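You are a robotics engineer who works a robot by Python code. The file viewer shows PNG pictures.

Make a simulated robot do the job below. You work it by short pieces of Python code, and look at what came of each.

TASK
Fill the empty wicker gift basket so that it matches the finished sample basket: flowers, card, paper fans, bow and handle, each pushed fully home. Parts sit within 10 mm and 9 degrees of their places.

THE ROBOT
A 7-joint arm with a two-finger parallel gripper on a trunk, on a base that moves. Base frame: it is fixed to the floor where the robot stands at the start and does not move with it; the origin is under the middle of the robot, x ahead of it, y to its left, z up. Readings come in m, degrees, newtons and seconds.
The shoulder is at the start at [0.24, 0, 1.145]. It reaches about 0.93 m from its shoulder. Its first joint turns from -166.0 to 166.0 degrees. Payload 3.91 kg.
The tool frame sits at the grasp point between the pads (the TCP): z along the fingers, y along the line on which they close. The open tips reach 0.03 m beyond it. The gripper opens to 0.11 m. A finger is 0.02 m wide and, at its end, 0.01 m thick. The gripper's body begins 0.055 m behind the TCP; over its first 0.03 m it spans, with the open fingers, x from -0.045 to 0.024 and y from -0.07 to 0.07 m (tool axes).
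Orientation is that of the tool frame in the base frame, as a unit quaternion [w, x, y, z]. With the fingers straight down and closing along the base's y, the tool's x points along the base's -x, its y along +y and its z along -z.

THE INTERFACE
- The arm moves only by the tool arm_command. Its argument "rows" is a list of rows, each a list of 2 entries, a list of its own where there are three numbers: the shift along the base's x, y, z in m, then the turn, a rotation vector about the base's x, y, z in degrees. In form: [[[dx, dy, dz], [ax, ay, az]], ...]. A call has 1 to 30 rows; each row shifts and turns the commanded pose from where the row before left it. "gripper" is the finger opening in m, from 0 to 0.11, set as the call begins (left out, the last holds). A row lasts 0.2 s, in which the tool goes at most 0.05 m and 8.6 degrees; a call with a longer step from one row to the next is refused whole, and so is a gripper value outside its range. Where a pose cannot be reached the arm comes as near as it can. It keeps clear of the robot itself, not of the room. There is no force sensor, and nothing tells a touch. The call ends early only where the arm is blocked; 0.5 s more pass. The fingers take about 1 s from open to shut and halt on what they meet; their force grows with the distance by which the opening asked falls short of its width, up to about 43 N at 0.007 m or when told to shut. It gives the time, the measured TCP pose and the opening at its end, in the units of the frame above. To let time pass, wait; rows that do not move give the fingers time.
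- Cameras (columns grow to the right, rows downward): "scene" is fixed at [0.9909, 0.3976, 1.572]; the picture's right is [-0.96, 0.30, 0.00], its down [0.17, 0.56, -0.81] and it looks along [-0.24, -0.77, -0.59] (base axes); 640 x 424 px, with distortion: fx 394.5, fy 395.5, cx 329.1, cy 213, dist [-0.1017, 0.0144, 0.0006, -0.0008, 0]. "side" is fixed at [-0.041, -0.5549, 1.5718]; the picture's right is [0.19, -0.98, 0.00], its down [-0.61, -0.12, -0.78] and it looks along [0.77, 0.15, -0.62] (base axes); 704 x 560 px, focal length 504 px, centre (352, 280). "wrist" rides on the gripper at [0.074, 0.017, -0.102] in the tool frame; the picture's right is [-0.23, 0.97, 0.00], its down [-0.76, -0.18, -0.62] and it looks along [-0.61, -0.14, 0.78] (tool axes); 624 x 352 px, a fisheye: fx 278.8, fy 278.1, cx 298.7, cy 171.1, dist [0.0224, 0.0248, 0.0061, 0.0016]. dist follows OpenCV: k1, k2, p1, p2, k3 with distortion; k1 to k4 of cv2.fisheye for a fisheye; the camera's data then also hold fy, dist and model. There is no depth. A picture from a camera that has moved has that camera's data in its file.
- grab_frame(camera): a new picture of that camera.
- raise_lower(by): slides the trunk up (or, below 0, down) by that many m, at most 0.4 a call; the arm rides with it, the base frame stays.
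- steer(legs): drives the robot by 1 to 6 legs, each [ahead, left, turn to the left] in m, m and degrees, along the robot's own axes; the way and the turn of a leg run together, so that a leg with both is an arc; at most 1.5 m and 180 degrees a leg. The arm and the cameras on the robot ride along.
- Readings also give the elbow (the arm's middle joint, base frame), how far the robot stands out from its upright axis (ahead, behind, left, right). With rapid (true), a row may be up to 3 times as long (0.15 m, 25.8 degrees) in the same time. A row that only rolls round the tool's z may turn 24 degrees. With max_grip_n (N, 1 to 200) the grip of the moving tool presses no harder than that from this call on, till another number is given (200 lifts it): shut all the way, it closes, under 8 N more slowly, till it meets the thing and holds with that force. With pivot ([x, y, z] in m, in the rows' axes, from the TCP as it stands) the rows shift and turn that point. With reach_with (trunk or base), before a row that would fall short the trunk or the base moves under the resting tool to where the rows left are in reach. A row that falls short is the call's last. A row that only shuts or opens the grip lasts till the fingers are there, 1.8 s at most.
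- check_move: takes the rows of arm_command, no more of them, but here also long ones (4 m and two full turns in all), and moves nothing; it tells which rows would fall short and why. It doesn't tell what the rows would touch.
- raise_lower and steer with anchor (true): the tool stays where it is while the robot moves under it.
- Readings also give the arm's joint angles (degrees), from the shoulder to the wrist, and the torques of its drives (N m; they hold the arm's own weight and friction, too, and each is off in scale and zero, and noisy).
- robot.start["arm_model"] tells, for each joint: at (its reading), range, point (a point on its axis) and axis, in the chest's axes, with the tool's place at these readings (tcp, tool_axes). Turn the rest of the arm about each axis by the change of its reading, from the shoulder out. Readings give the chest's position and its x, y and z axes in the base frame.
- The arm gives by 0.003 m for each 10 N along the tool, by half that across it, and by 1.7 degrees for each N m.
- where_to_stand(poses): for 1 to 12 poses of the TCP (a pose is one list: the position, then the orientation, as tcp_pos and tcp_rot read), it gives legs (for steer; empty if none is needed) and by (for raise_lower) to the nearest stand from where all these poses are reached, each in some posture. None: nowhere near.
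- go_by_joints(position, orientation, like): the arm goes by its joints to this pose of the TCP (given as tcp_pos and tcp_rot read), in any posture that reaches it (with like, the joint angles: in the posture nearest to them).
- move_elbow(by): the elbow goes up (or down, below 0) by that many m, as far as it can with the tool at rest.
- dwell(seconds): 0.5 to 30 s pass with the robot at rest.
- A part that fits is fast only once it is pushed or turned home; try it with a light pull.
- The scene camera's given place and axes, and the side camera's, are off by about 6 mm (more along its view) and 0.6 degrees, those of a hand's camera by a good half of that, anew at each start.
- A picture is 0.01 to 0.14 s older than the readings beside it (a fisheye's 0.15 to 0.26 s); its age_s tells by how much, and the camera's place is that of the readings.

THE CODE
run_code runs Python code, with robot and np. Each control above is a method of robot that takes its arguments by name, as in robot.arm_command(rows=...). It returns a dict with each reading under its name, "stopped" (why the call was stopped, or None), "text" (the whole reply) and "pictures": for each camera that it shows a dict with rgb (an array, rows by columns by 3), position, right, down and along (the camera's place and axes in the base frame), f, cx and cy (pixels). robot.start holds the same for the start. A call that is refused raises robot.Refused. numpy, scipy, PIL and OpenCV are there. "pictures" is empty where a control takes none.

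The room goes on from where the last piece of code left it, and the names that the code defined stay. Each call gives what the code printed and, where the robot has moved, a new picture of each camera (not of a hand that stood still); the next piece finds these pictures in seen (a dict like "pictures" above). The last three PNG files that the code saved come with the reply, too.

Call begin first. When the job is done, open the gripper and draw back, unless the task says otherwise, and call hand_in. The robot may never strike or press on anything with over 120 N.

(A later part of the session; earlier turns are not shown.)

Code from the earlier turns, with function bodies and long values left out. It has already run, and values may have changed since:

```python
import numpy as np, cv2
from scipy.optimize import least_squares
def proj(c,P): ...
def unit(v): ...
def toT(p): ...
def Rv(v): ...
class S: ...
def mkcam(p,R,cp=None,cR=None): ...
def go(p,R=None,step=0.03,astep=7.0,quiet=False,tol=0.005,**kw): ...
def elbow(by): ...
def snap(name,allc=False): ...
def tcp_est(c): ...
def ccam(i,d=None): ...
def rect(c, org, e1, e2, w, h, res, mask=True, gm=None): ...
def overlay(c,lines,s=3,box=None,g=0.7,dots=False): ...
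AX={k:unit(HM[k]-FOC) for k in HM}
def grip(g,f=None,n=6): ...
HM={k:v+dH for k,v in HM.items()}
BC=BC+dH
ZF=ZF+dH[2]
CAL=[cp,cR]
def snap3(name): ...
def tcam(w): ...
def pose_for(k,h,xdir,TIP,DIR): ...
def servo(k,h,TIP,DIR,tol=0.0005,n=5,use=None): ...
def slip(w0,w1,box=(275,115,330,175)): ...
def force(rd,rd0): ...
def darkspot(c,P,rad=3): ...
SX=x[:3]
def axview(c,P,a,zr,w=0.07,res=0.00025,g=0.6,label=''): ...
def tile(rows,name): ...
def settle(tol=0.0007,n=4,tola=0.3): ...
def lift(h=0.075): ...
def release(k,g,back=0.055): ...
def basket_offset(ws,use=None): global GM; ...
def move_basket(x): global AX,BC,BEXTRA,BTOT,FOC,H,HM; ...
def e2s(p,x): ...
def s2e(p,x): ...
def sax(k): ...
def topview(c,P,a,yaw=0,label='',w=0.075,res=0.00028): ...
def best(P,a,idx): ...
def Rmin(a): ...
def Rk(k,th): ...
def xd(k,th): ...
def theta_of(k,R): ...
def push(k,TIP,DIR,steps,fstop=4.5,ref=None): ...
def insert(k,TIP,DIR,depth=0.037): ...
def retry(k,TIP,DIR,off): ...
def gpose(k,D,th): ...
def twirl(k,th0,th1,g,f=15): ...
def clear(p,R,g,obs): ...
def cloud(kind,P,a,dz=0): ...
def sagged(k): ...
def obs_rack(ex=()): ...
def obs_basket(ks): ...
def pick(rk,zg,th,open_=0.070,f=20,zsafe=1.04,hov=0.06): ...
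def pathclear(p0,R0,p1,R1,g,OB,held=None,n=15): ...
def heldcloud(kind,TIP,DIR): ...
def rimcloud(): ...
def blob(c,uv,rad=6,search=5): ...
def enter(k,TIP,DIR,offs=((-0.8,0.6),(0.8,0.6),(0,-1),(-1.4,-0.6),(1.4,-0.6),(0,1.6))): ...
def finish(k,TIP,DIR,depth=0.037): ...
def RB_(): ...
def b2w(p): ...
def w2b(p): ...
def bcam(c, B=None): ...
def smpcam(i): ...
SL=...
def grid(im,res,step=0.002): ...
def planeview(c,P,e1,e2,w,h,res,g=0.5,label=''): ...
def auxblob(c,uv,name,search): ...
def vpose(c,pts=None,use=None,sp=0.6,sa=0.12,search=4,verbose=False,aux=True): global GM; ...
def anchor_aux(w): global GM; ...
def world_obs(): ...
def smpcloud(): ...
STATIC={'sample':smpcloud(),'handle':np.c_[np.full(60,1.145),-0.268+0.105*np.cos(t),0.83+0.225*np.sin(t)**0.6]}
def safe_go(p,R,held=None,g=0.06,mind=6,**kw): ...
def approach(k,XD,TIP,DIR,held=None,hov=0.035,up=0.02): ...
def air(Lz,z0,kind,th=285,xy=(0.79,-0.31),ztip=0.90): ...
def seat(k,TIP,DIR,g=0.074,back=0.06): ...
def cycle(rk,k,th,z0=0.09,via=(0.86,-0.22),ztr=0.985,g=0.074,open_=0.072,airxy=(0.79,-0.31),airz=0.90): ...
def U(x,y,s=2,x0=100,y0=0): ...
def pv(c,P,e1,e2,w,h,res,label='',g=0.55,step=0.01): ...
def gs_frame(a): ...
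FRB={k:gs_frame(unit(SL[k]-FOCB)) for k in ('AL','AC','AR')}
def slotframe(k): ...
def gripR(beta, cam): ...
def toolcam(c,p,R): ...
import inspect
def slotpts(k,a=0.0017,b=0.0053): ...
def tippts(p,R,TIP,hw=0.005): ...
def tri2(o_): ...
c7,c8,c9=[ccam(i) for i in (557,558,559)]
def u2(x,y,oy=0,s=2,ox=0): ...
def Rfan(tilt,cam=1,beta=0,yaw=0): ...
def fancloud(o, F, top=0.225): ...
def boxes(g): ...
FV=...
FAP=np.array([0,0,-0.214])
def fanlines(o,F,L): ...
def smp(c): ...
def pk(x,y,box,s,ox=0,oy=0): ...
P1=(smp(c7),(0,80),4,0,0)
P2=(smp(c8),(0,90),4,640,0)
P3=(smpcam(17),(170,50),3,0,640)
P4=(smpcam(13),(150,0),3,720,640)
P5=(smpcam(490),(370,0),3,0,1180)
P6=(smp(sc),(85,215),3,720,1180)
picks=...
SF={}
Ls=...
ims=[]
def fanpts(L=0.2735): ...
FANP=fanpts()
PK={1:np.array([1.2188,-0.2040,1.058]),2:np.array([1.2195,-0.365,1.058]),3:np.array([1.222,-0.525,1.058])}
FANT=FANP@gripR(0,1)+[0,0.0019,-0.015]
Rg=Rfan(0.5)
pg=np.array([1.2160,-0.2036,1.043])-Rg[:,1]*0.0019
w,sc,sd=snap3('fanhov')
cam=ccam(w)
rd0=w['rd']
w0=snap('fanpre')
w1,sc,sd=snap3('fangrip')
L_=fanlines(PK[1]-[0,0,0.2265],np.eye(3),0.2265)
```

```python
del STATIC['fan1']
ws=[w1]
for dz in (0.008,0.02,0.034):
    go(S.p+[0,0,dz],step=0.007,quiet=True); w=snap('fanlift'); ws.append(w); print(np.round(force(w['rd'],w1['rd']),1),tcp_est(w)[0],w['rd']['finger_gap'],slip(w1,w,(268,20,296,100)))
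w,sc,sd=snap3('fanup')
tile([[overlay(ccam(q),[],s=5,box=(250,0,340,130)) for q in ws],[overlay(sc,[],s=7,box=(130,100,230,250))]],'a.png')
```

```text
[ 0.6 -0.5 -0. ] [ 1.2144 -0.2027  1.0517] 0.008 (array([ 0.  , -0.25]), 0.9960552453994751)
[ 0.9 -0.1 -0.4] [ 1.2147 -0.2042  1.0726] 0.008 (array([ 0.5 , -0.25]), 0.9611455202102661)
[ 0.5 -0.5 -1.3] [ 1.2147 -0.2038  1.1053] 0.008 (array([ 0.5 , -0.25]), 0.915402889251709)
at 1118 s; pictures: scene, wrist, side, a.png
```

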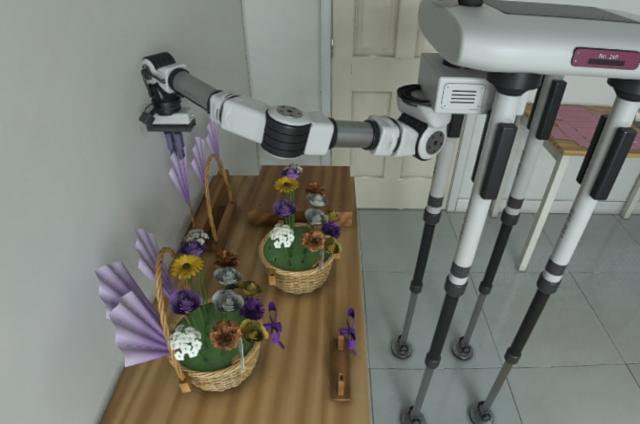

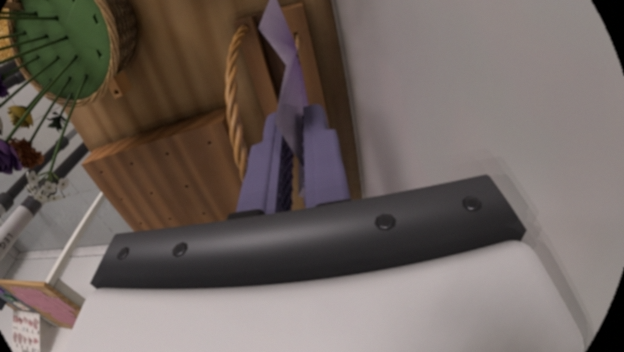

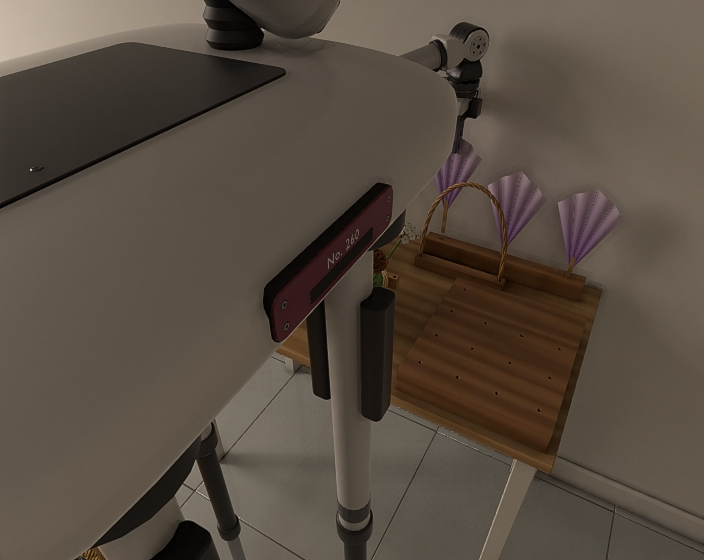

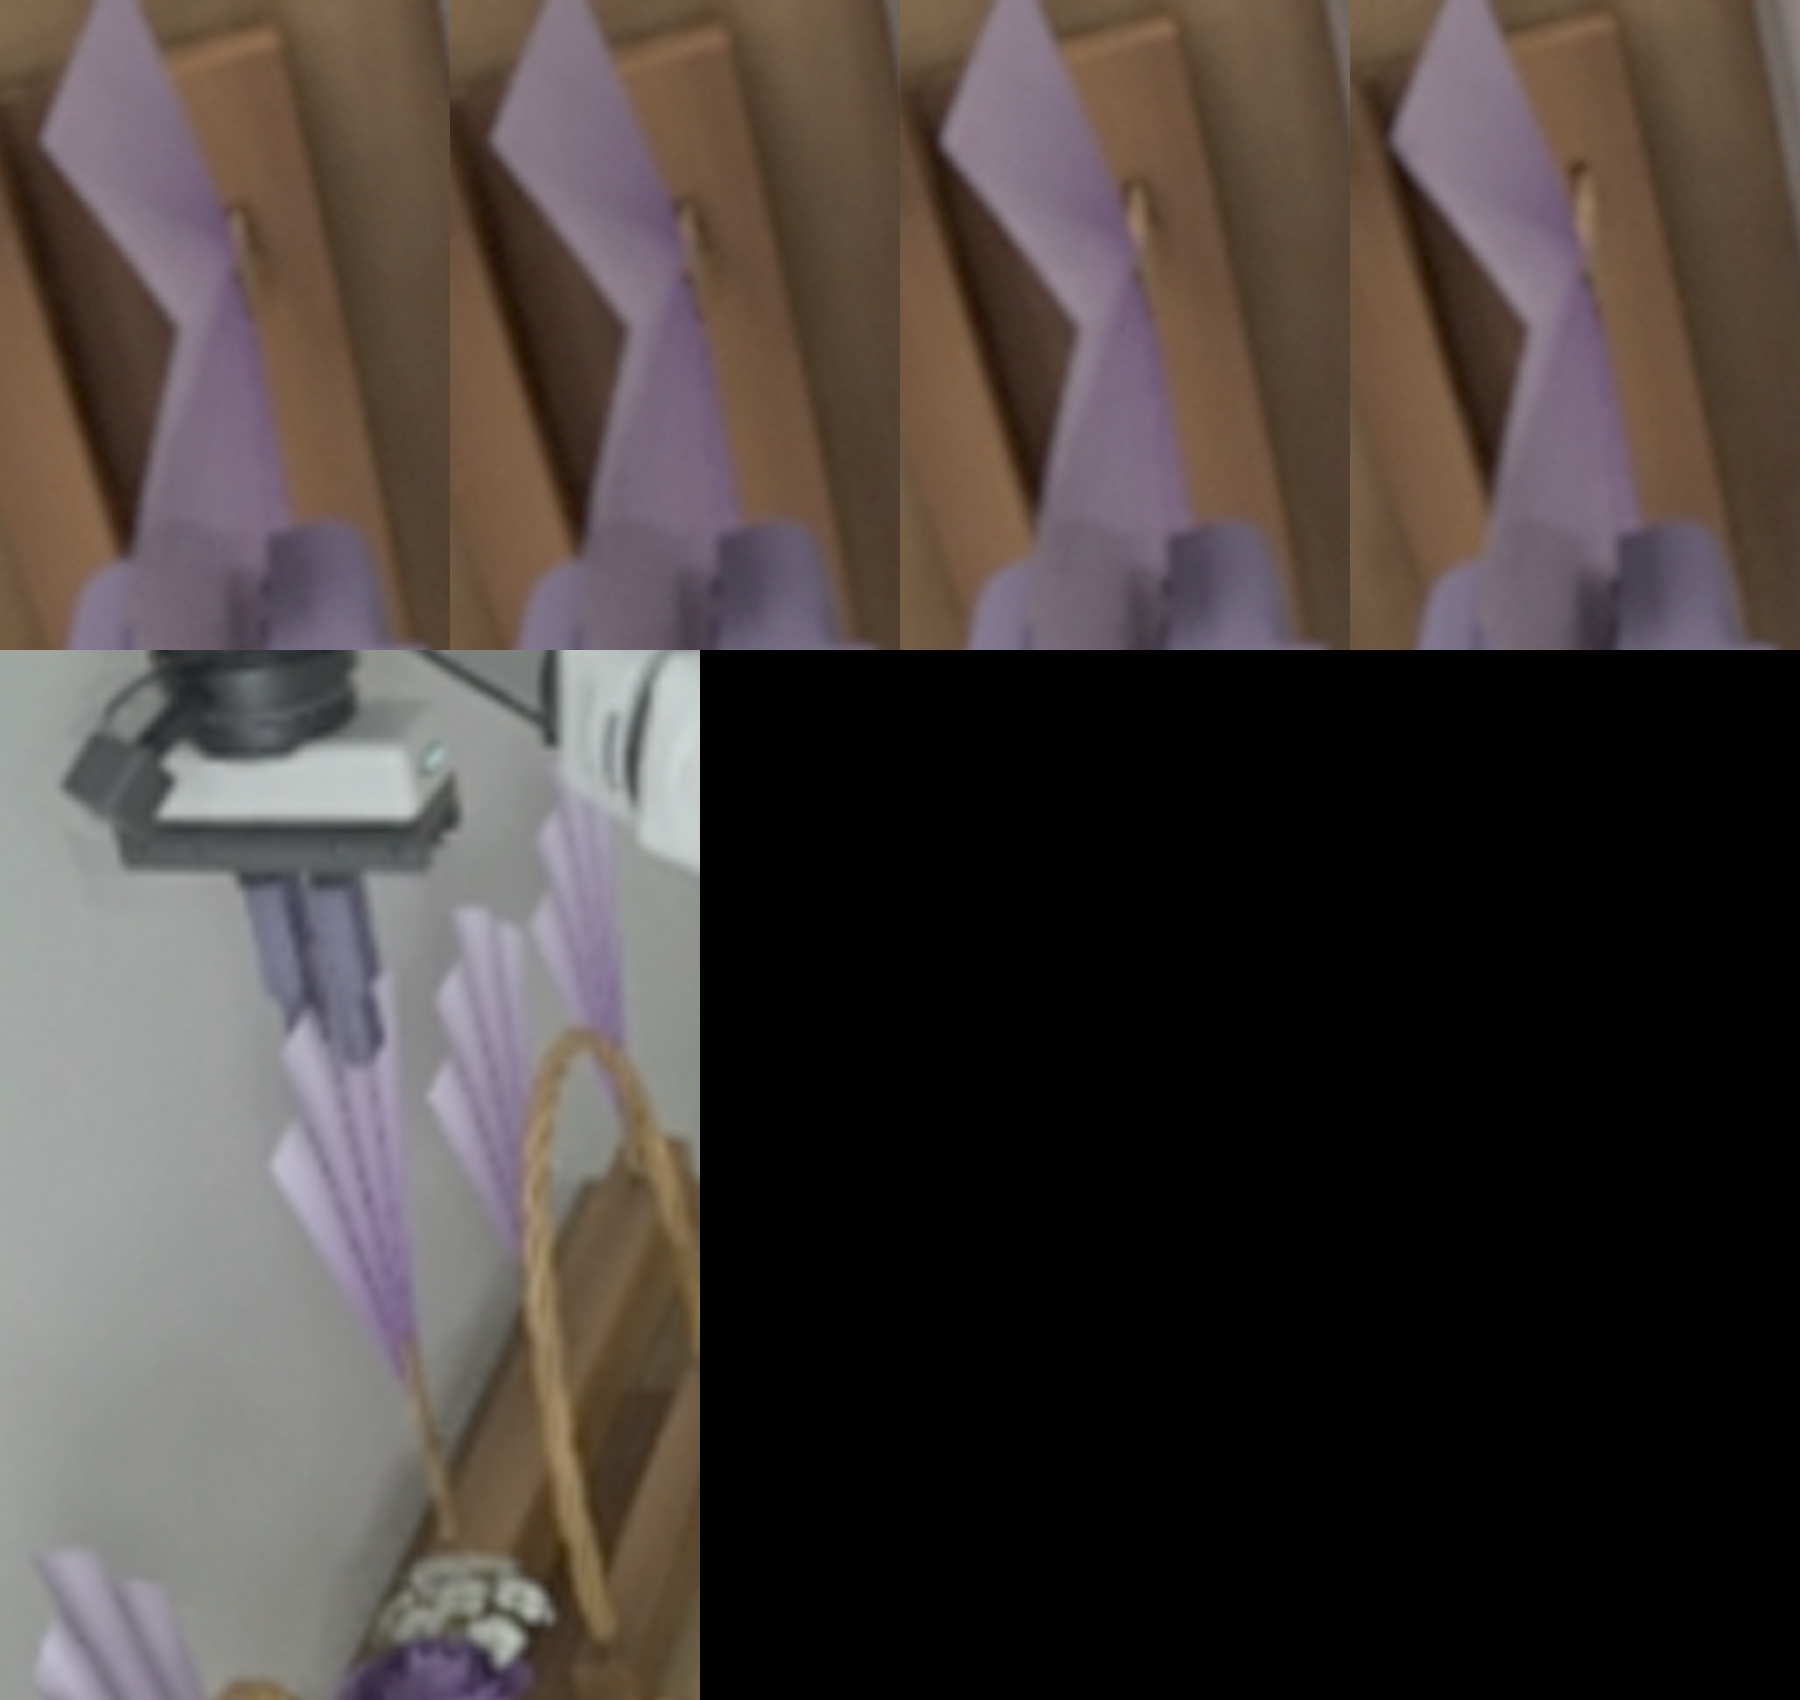

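```python
p1,R1=tcp_est(w1); print('foot in tool',np.round((np.array([1.2164,-0.2028,0.831])-p1)@R1*1e3,1))
p_,R_=tcp_est(w)
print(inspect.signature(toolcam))
tw=tcam(w); ts=toolcam(sc,p_,R_); td=toolcam(sd,p_,R_)
ims=[pv(tw,[0.005,0.002,0.225],[0,1,0],[0,0,1],0.03,0.11,0.00015,'wrist x=5',step=0.005),
pv(ts,[0,0.002,0.225],[0,1,0],[0,0,1],0.04,0.11,0.00015,'scene',step=0.005),
pv(td,[0,0.002,0.225],[-1,0,0],[0,0,1],0.04,0.11,0.00015,'side',step=0.005),
pv(td,[0,0.002,0.06],[-1,0,0],[0,0,1],0.16,0.2,0.0003,'side',step=0.01),
pv(tw,[0.0,0.002,0.2585],[0,1,0],[-1,0,0],0.03,0.05,0.0001,'wrist z=258',step=0.002)]
tile([ims],'a.png')
```

```text
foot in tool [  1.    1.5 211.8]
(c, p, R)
at 1118 s; pictures: a.png
```

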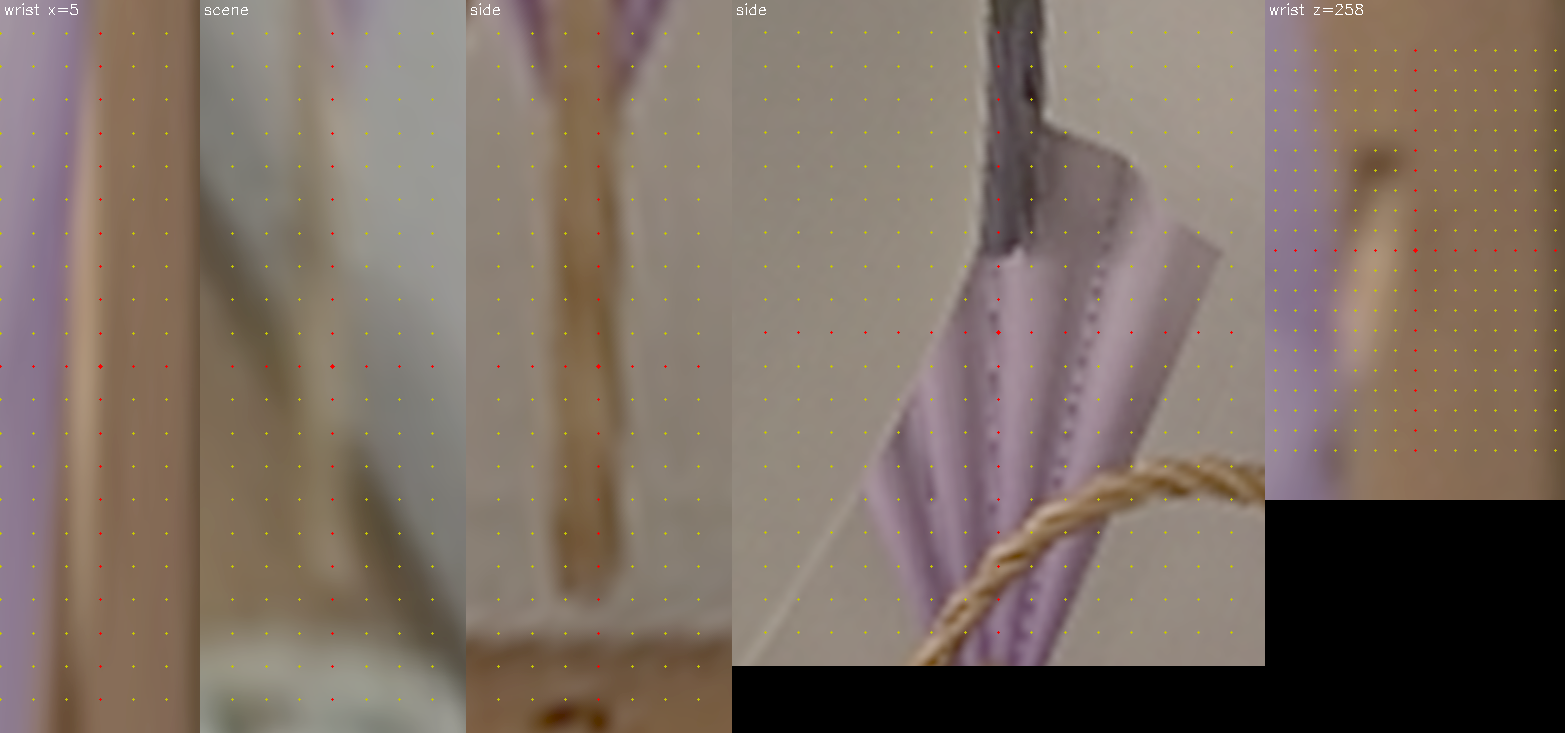

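```python
TIP=np.array([0.0012,-0.0005,0.260]); DIR=unit(np.array([0.002,-0.006,1]))
wref=w
for k_ in ('AL','AC','AR'):
    o,F=slotframe(k_); HM[k_]=o; AX[k_]=F[:,2]
k='AC'; o,F=slotframe(k); XD=(F@gripR(0,1))[:,0]
safe_go(S.p+[-0.012,0,0.03],None,FANT,0.008,mind=10,step=0.012)
elbow(0.1)
safe_go([1.19,-0.20,1.175],Rfan(2),FANT,0.008,mind=10,step=0.015)
safe_go([1.185,-0.075,1.18],None,FANT,0.008,mind=15,step=0.02)
p,R=pose_for(k,0.04,XD,TIP,DIR); print(p,clear(p,R,0.008,world_obs()))
safe_go([1.13,-0.08,1.18],Rfan(-10),FANT,0.008,mind=15,step=0.02)
safe_go(p,R,FANT,0.008,mind=8,step=0.015); settle()
w,sc,sd=snap3('fanhov'); print(w['rd']['joint angles'],toT(w['rd']['elbow']),slip(wref,w,(268,20,296,100)))
pv_,Rv_=vpose(w,verbose=True); cam=ccam(w)
L_=[slotpts(k_) for k_ in('AL','AC','AR')]+[tippts(pv_,Rv_,TIP)]
tile([[overlay(cam,L_,s=8,box=(240,0,360,100))],[overlay(sc,L_,s=10,box=(225,190,320,280))]],'a.png')
```

```text
elbow [ 0.8705 -0.0583  1.3387] [-32.8, 123.6, 109.2, 68.8, 52.4, 86.2, -118.2] [-0.4  0.3  2.4]
[ 1.0891 -0.0848  1.1478] (np.float64(45.3), 'wall', 2)
 settled [0.2 0.7 0.3] [-0.09  0.2   0.18] 1
[-50.4, 114.2, 92.2, 74.9, 55.4, 114.2, -117.7] [0.8267 0.0364 1.296 ] (array([-0.25, -0.25]), 0.9147469401359558)
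at 1129 s; pictures: scene, wrist, side, a.png
```

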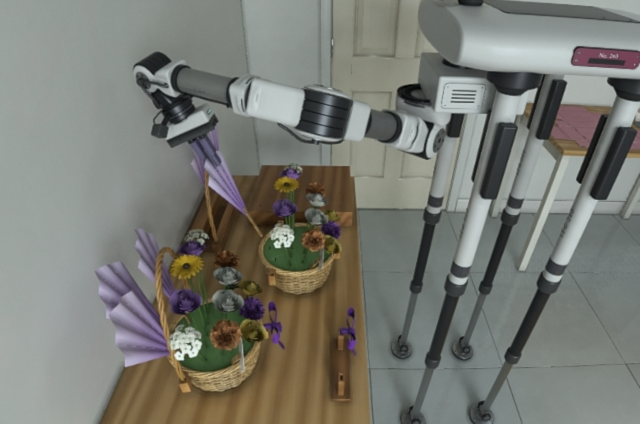

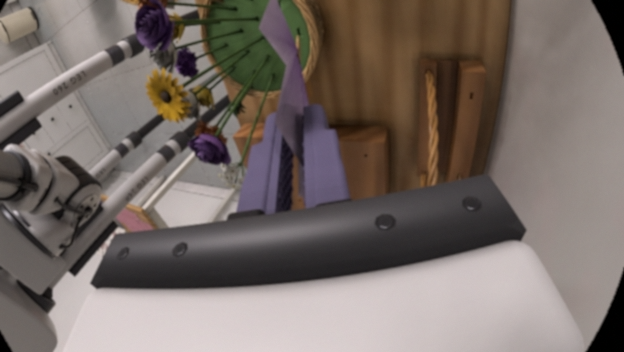

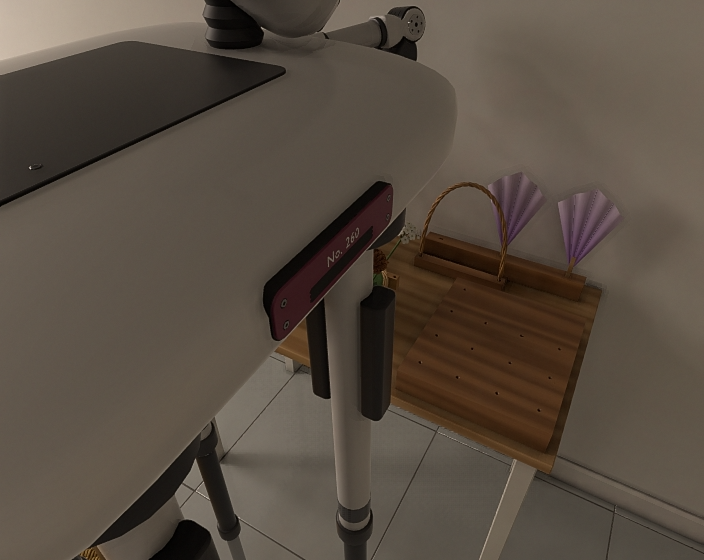

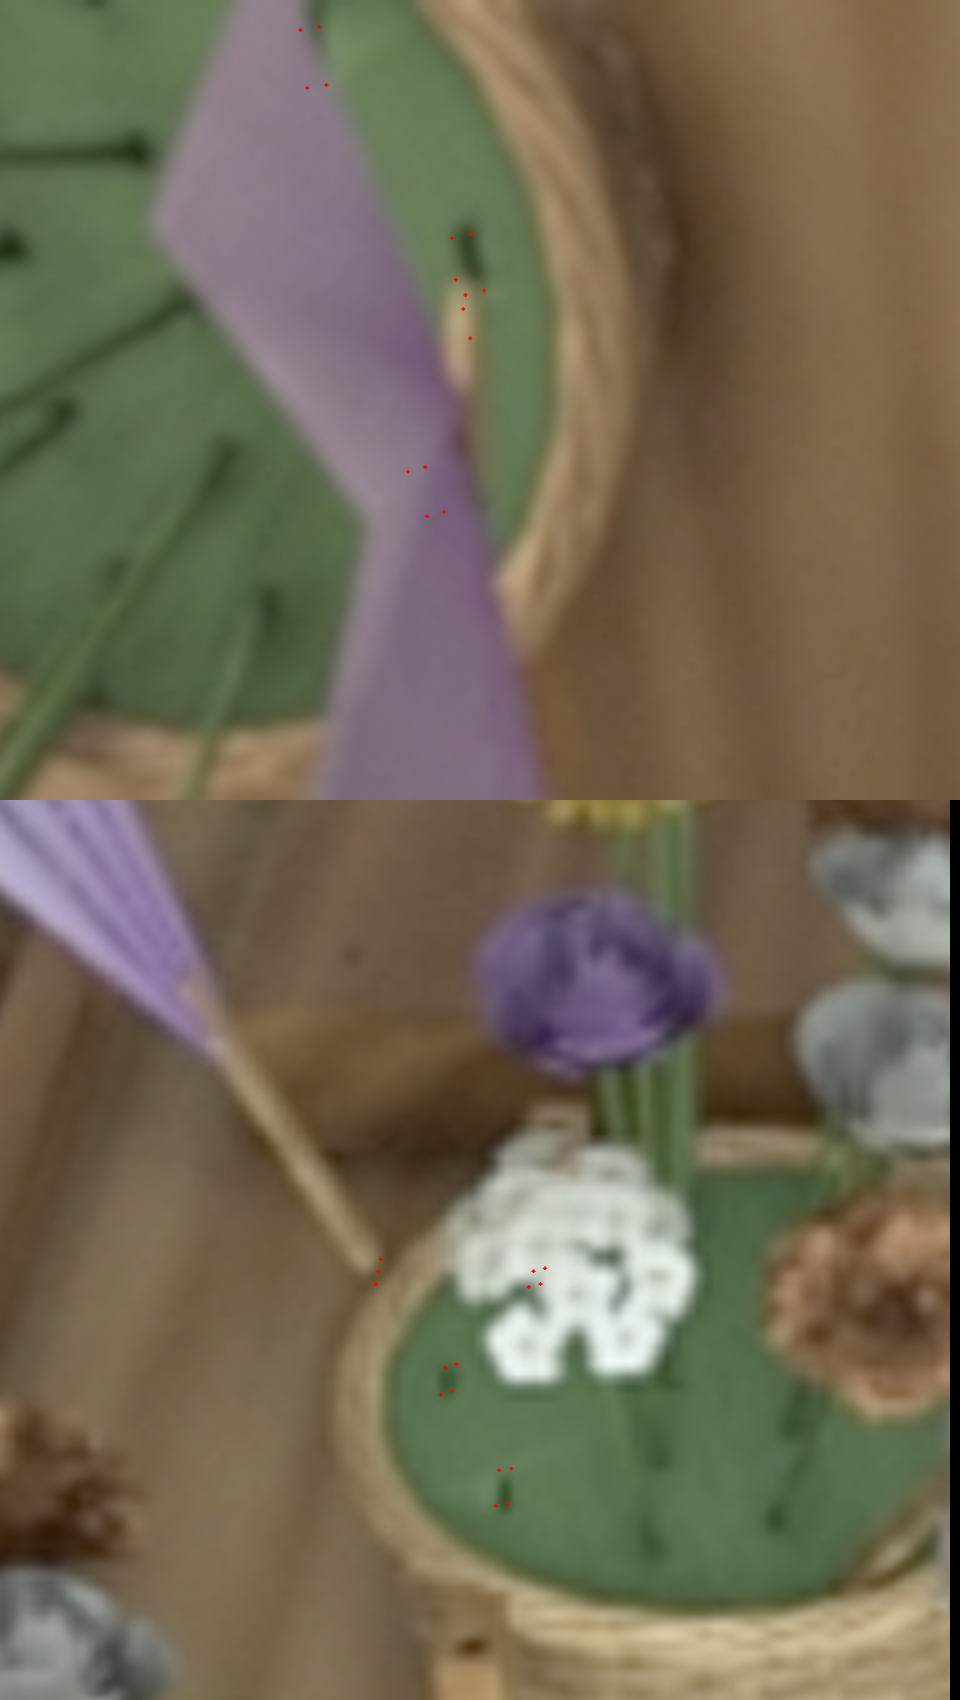

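```python
def rawcam(c):
    p,R=tcp_est(c); cam=mkcam(p,R,*CAL); cam['rgb']=c['rgb']; cam['cam']='wrist'; return cam
whov=w
p,R=pose_for(k,0.03,XD,TIP,DIR)
go(p-R[:,0]*0.008,R,step=0.005,quiet=True); w=snap('anchor'); wan=w
o,F=slotframe(k)
ims=[pv(rawcam(q),o,F[:,0],-F[:,1],0.03,0.04,0.00008,'',step=0.002) for q in (whov,wan)]
ims2=[pv(rawcam(q),BC,[1,0,0],[0,-1,0],0.22,0.22,0.0003,'',step=0.01) for q in (whov,wan)]
tile([ims,ims2],'a.png')
```

```text
at 1131 s; pictures: scene, wrist, side, a.png
```

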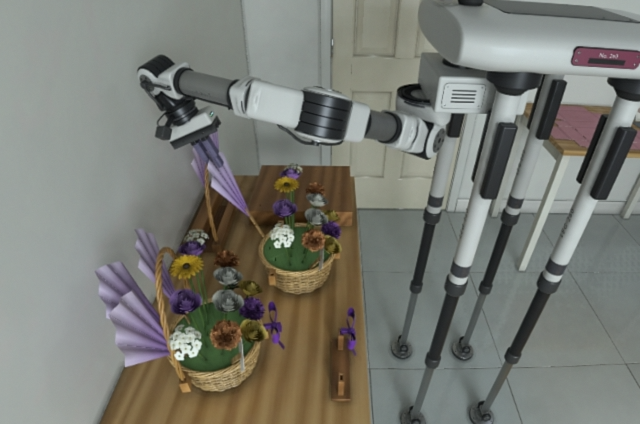

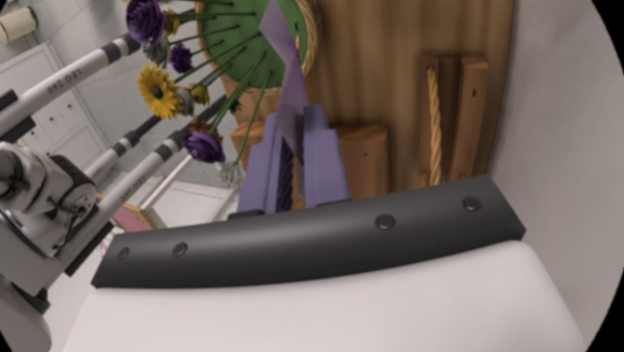

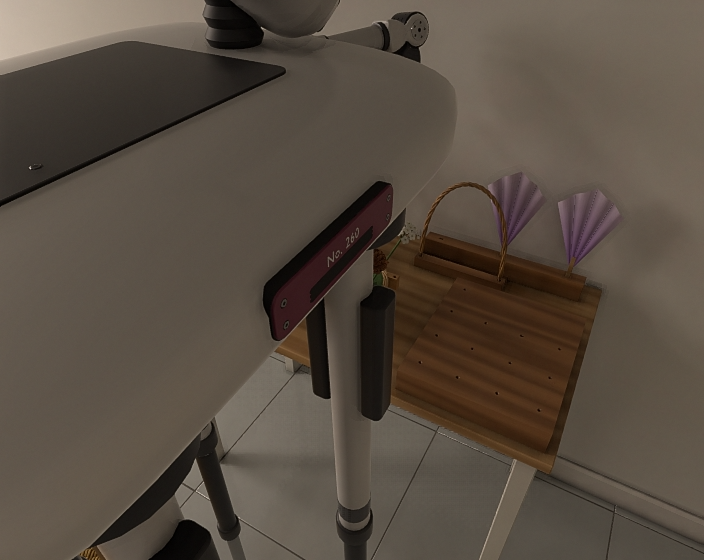

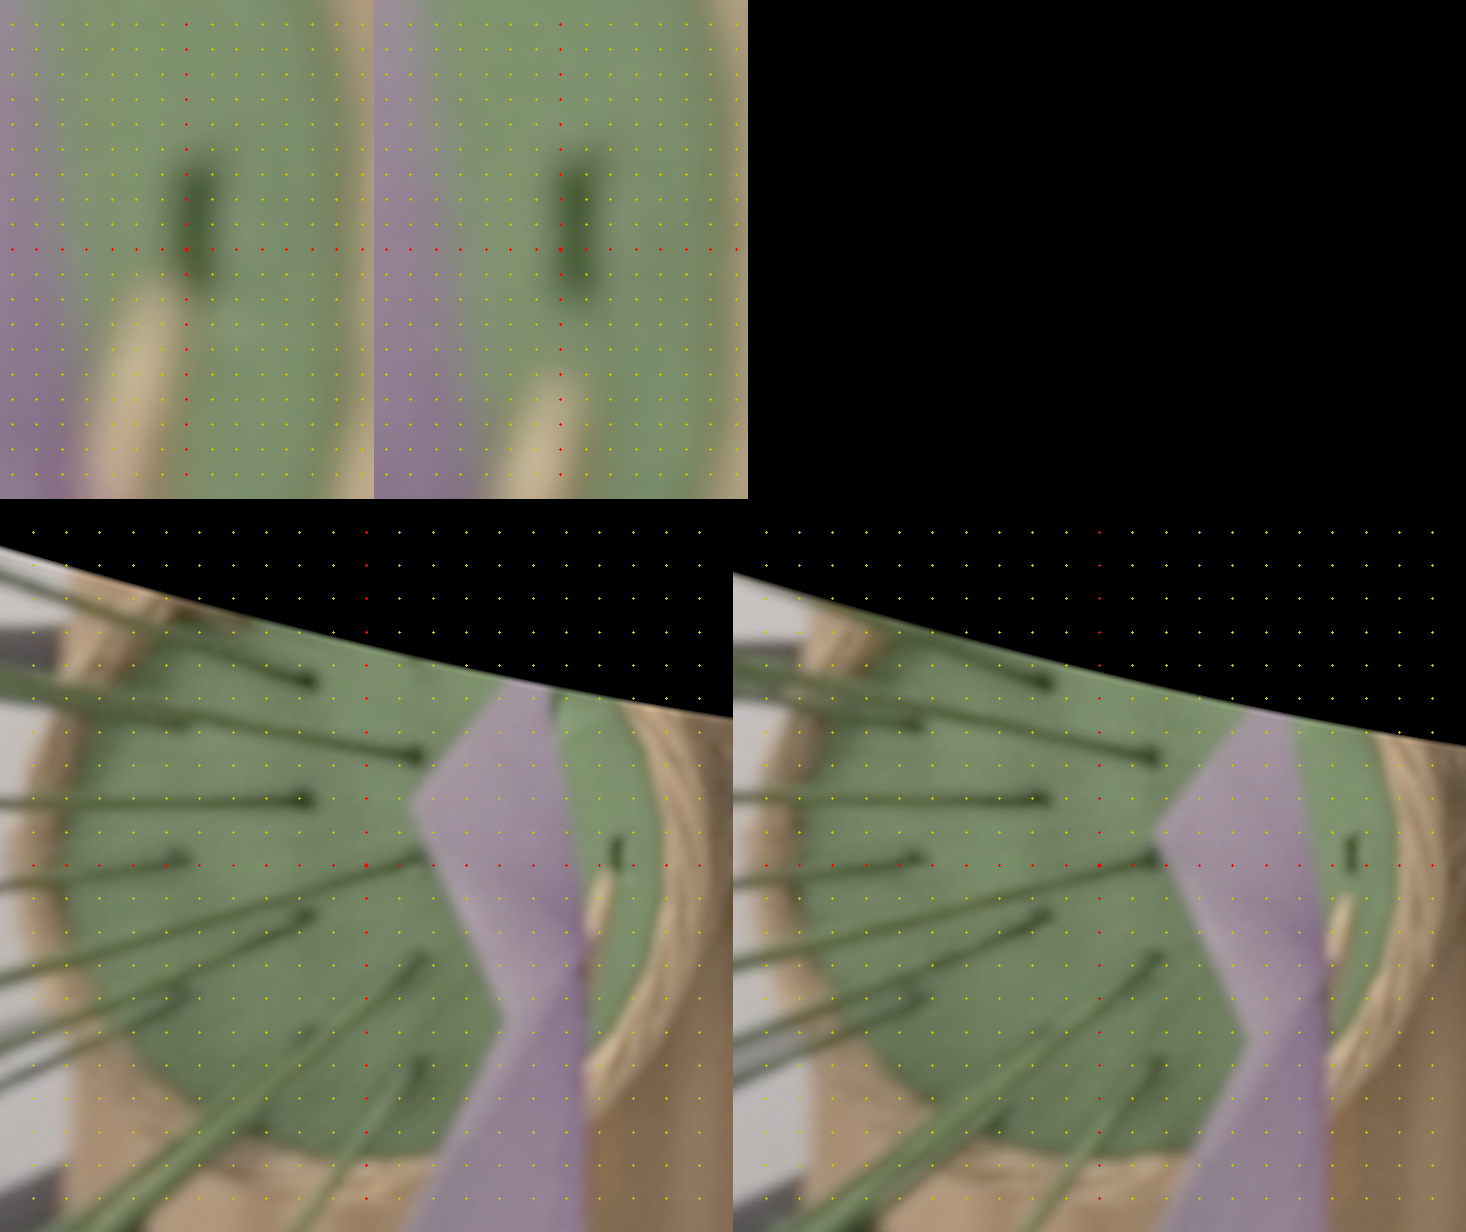

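```python
from scipy import ndimage as ndi
FRES=0.0004
def foamimg(cam):
    im,ok=rect(cam,BC,[1,0,0],[0,1,0],0.2,0.2,FRES); im=im.astype(np.float32)+2
    g=(im[...,1]>1.04*im[...,0])&(im[...,1]>1.1*im[...,2])&ok
    g=ndi.binary_erosion(ndi.binary_closing(g,iterations=2),iterations=6)
    L=np.log(im[...,1]); m=g.astype(np.float32)
    hp=cv2.GaussianBlur(L,(0,0),1.2)-cv2.GaussianBlur(L*m,(0,0),10)/np.maximum(cv2.GaussianBlur(m,(0,0),10),1e-3)
    return hp,g
def winmask(r=0.006):
    n=int(0.2/FRES); a=(np.arange(n)-(n-1)/2)*FRES; Aa,Bb=np.meshgrid(a,a); m=np.zeros((n,n),bool)
    for P in list(HM.values()):
        m|=(Aa-(P[0]-BC[0]))**2+(Bb-(P[1]-BC[1]))**2<r*r
    return m
def set_anchor(w,off):
    # off: where the slot shows in this picture, less its map place (T frame)
    p,R=tcp_est(w); cam=mkcam(p-off,R,*CAL); cam['rgb']=w['rgb']; cam['cam']='wrist'
    hp,g=foamimg(cam); S.anc=(hp,g&winmask(),np.array(off))
def vpose_foam(c,use=None,verbose=False,**kw):
    hp0,m0,off=S.anc; p,R=tcp_est(c); p=p-off
    cam=mkcam(p,R,*CAL); cam['rgb']=c['rgb']; cam['cam']='wrist'; hp,g=foamimg(cam)
    yy,xx=np.nonzero(m0&ndi.binary_erosion(g,iterations=3)); t0=hp0[yy,xx]
    def cost(s_): 
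        t=ndi.map_coordinates(hp,[yy+s_[1],xx+s_[0]],order=1); return 1-np.corrcoef(t,t0)[0,1]
    best=min(((cost((a_,b_)),a_,b_) for a_ in range(-8,9,2) for b_ in range(-8,9,2)))
    from scipy.optimize import minimize
    r=minimize(cost,best[1:],method='Nelder-Mead',options={'xatol':0.02,'fatol':1e-5,'initial_simplex':np.array(best[1:])+np.array([[0,0],[1,0],[0,1.]])})
    sh=np.array([r.x[0],r.x[1],0])*FRES
    # keep the height along the tool, shift across the line of sight
    d=unit(HM[k]-cam['position']); sh=sh-d*(sh@R[:,2])/(d@R[:,2])
    c['ref']=(p-sh,R); c['nh']=round(1-r.fun,2); c['corr']=np.r_[-sh*1e3,0,0,0]; c['lm']=[]
    if verbose: print('foam shift',np.round(sh*1e3,2),'ncc',c['nh'],len(yy))
    return c['ref']
vpose_marks=vpose; vpose=vpose_foam
set_anchor(wan,F[:,0]*0.00125+F[:,1]*0.0013)
vpose(wan,verbose=True); vpose(whov,verbose=True)
w,hh,lat=servo(k,0.014,TIP,DIR,tol=0.001,n=3)
w,hh,lat=servo(k,0.006,TIP,DIR,n=6)
w,sc,sd=snap3('fan6'); pv_,Rv_=vpose(w,verbose=True); cam=ccam(w); print(slip(wref,w,(268,20,296,100)))
L_=[slotpts(k),tippts(pv_,Rv_,TIP)]
tile([[overlay(cam,L_,s=14,box=(275,15,320,65)),pv(cam,o,F[:,0],-F[:,1],0.03,0.05,0.00008,'',step=0.002),overlay(sc,L_,s=14,box=(245,220,290,270))]],'a.png')
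```

```text
foam shift [0. 0. 0.] ncc 1.0 8492
foam shift [-0.57  0.04  0.24] ncc 0.92 8275
 h 31.1 lat [-10.64  -0.61] ang [-0.17  0.13] nh 0.99
 h 14.5 lat [-1.94  0.87] ang [-0.27  0.12] nh 0.91
 h 13.9 lat [0.41 0.05] ang [-0.27  0.17] nh 0.89
 h 13.9 lat [0.4  0.03] ang [-0.27  0.17] nh 0.88
 h 7.0 lat [ 1.15 -0.33] ang [-0.21  0.17] nh 0.86
 h 6.1 lat [ 0.11 -0.41] ang [-0.22  0.17] nh 0.9
foam shift [-0.03 -0.71  0.02] ncc 0.89 8006
(array([-0.5 ,  0.75]), 0.895462691783905)
at 1138 s; pictures: scene, wrist, side, a.png
```

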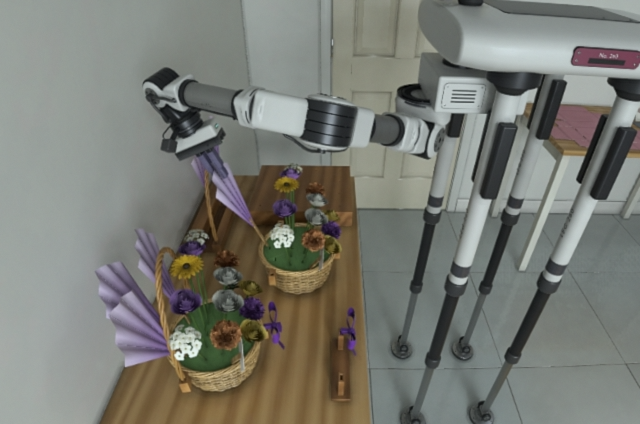

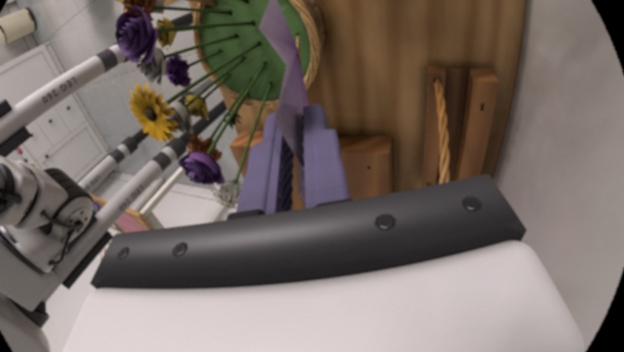

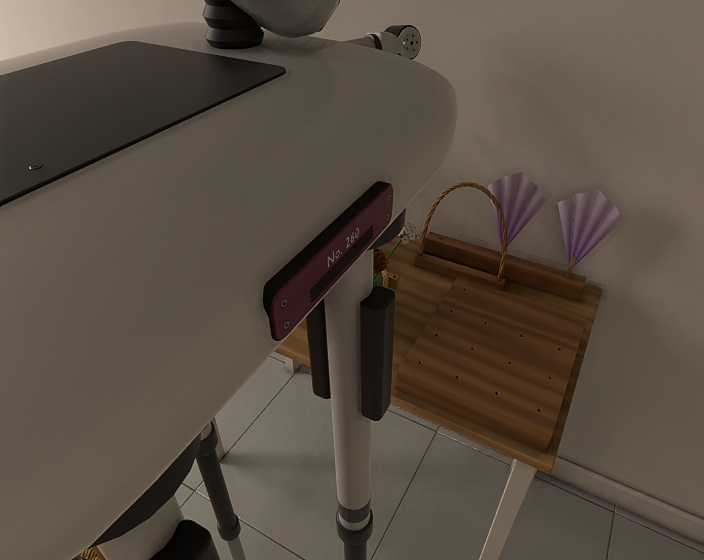

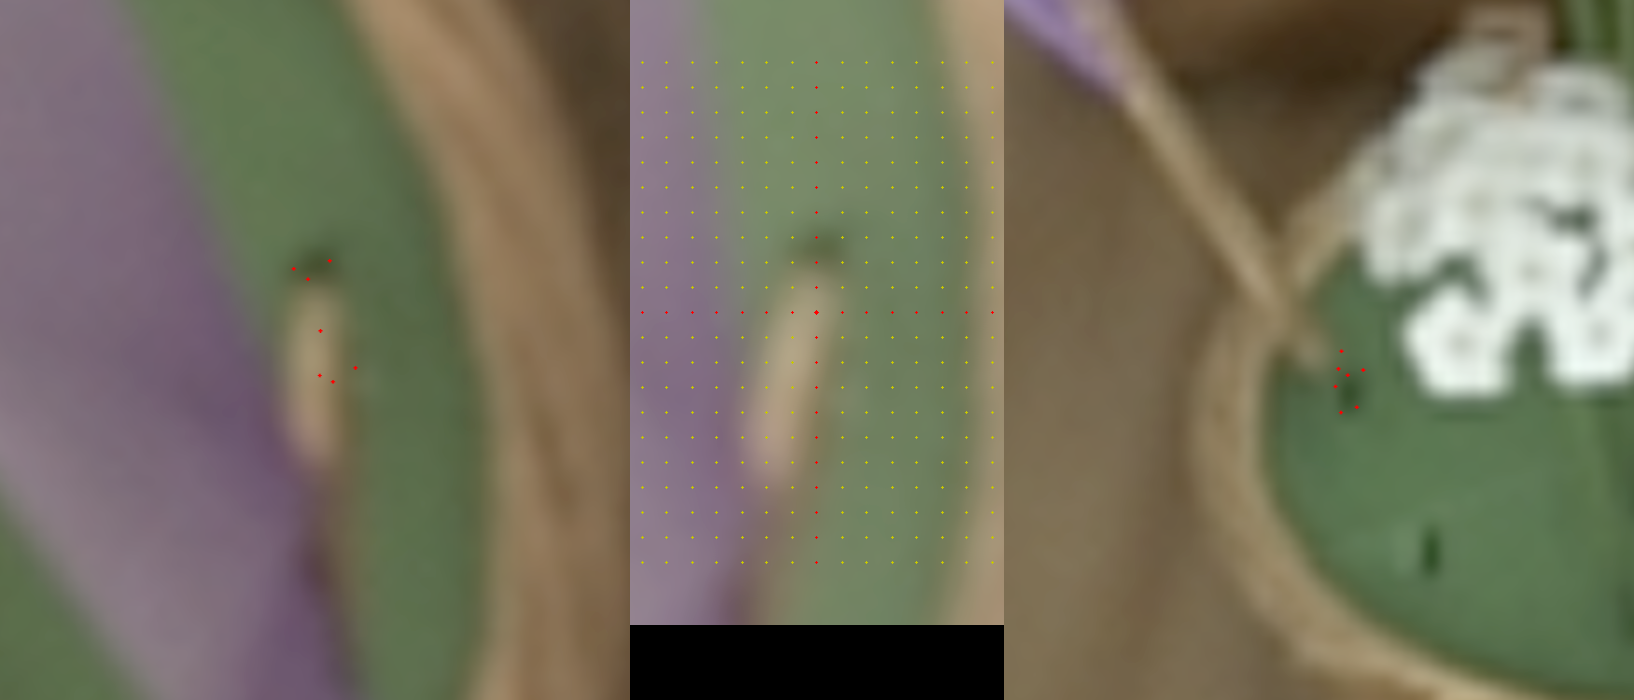

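```python
slip_marks=slip
def slip(w0,w1,box=(270,25,292,95)):
    x0,y0,x1,y1=box
    f=lambda im:(im[...,2].astype(np.float32)-im[...,1])
    a=f(w0['rgb'][y0:y1,x0:x1]); b=f(w1['rgb'][y0-12:y1+22,x0-12:x1+12])
    a=cv2.resize(a,None,fx=4,fy=4,interpolation=cv2.INTER_CUBIC); b=cv2.resize(b,None,fx=4,fy=4,interpolation=cv2.INTER_CUBIC)
    m=cv2.matchTemplate(b,a,cv2.TM_CCOEFF_NORMED); j,i=np.unravel_index(m.argmax(),m.shape); return np.array([i/4-12,j/4-12]),float(m.max())
def look(k,TIP,name='a.png'):
    w,sc,sd=snap3('look'); pv_,Rv_=vpose(w,verbose=True); cam=ccam(w); o,F=slotframe(k)
    L_=[slotpts(k),tippts(pv_,Rv_,TIP)]; u_=proj(sc,o)[0].astype(int)
    tile([[overlay(cam,L_,s=10,box=(255,5,320,75)),pv(cam,o,F[:,0],-F[:,1],0.03,0.05,0.00008,'',step=0.002),overlay(sc,L_,s=12,box=(u_[0]-35,u_[1]-40,u_[0]+20,u_[1]+18))]],name); return w
S.hc=hh; S.lat=np.zeros(3); S.w0=w; S.wprev=w
T2=TIP+[-0.0003,0,0]
w,hh,ok=push(k,T2,DIR,(0.004,0.003,0.003,0.003,0.003),fstop=3.0); print(ok)
w=look(k,TIP)
```

```text
cmd 2.1 h 1.0 dF 0.7 [-0.6 -0.6] lat [-0.2 -0.5] slip [0. 0.] nh 0.86
  cmd -0.9 h -1.2 dF 0.7 [ 0.2 -0.1] lat [-0.4 -0.6] slip [0. 0.] nh 0.86
  cmd -3.9 h -4.1 dF -0.4 [ 0.4 -0.3] lat [-0.3 -0.2] slip [0. 0.] nh 0.87
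  cmd -6.9 h -5.7 dF 0.0 [-0.4 -0.2] lat [-0.5  0.1] slip [0.   0.25] nh 0.87
  cmd -9.9 h -10.7 dF 0.1 [0.1 1.8] lat [-0.5  0.4] slip [0.   0.25] nh 0.87
True
foam shift [-0.49 -0.99  0.22] ncc 0.88 7985
at 1144 s; pictures: scene, wrist, side, a.png
```

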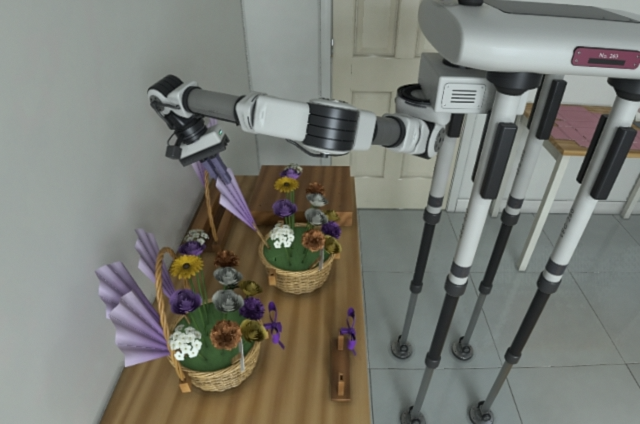

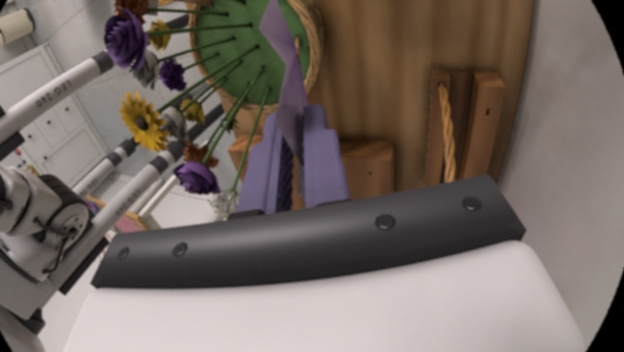

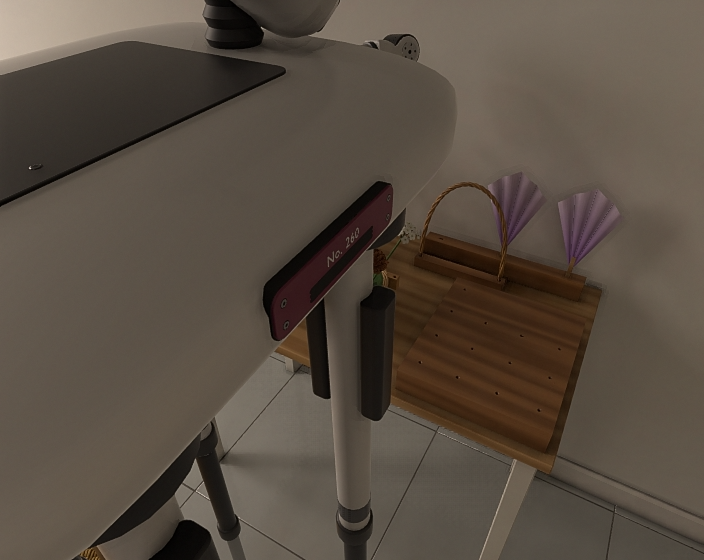

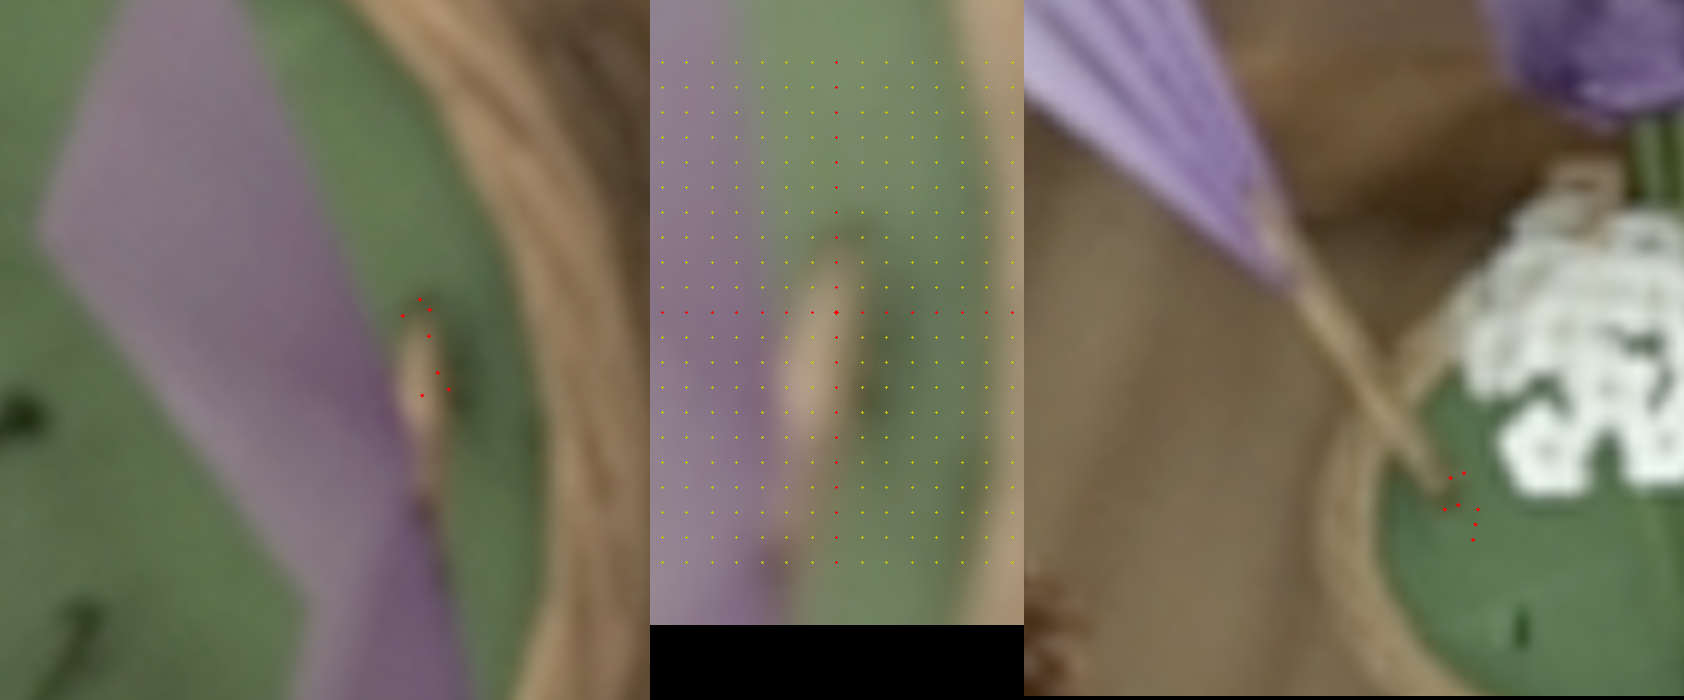

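```python
def bottom(k,T2,DIR,depth=0.037):
    rem=S.hc+depth-0.005; n=int(np.ceil(rem/0.008)); w,hh,ok=push(k,T2,DIR,[rem/n]*n,fstop=3.5)
    if not ok: print('RESISTANCE'); return w,hh,False
    w,hh,ok=push(k,T2,DIR,(0.003,0.002,0.0015,0.0015,0.0015,0.0015,0.0015),fstop=3.5,ref=w)
    print('stop at %.1f'%(hh*1e3),'by force',not ok); return w,hh,not ok
w,hh,ok=bottom(k,T2,DIR)
w=look(k,TIP)
```

```text
cmd -17.3 h -17.9 dF -0.5 [ 0.2 -0.6] lat [-0.8  0.9] slip [0.  0.5] nh 0.88
  cmd -24.6 h -24.4 dF 0.1 [-0.2 -0.8] lat [-0.7  0.4] slip [0.   0.25] nh 0.87
  cmd -32.0 h -31.5 dF 0.5 [-0.3  0.6] lat [-0.9  0.5] slip [0.   0.25] nh 0.86
  cmd -35.0 h -36.0 dF 0.1 [0.  0.1] lat [-0.6  0. ] slip [0.   0.25] nh 0.86
  cmd -37.0 h -37.2 dF 0.6 [ 0.3 -0.8] lat [-0.3  0. ] slip [0.   0.25] nh 0.85
  cmd -38.5 h -37.7 dF 2.8 [ 0.6 -1.1] lat [-0.3 -0.3] slip [0.   0.25] nh 0.85
  cmd -40.0 h -38.8 dF 6.0 [ 0.7 -0.7] lat [-0.4 -0.6] slip [0.   0.25] nh 0.84
stop at -38.8 by force True
foam shift [ 0.46 -0.71 -0.17] ncc 0.84 7951
at 1153 s; pictures: scene, wrist, side, a.png
```

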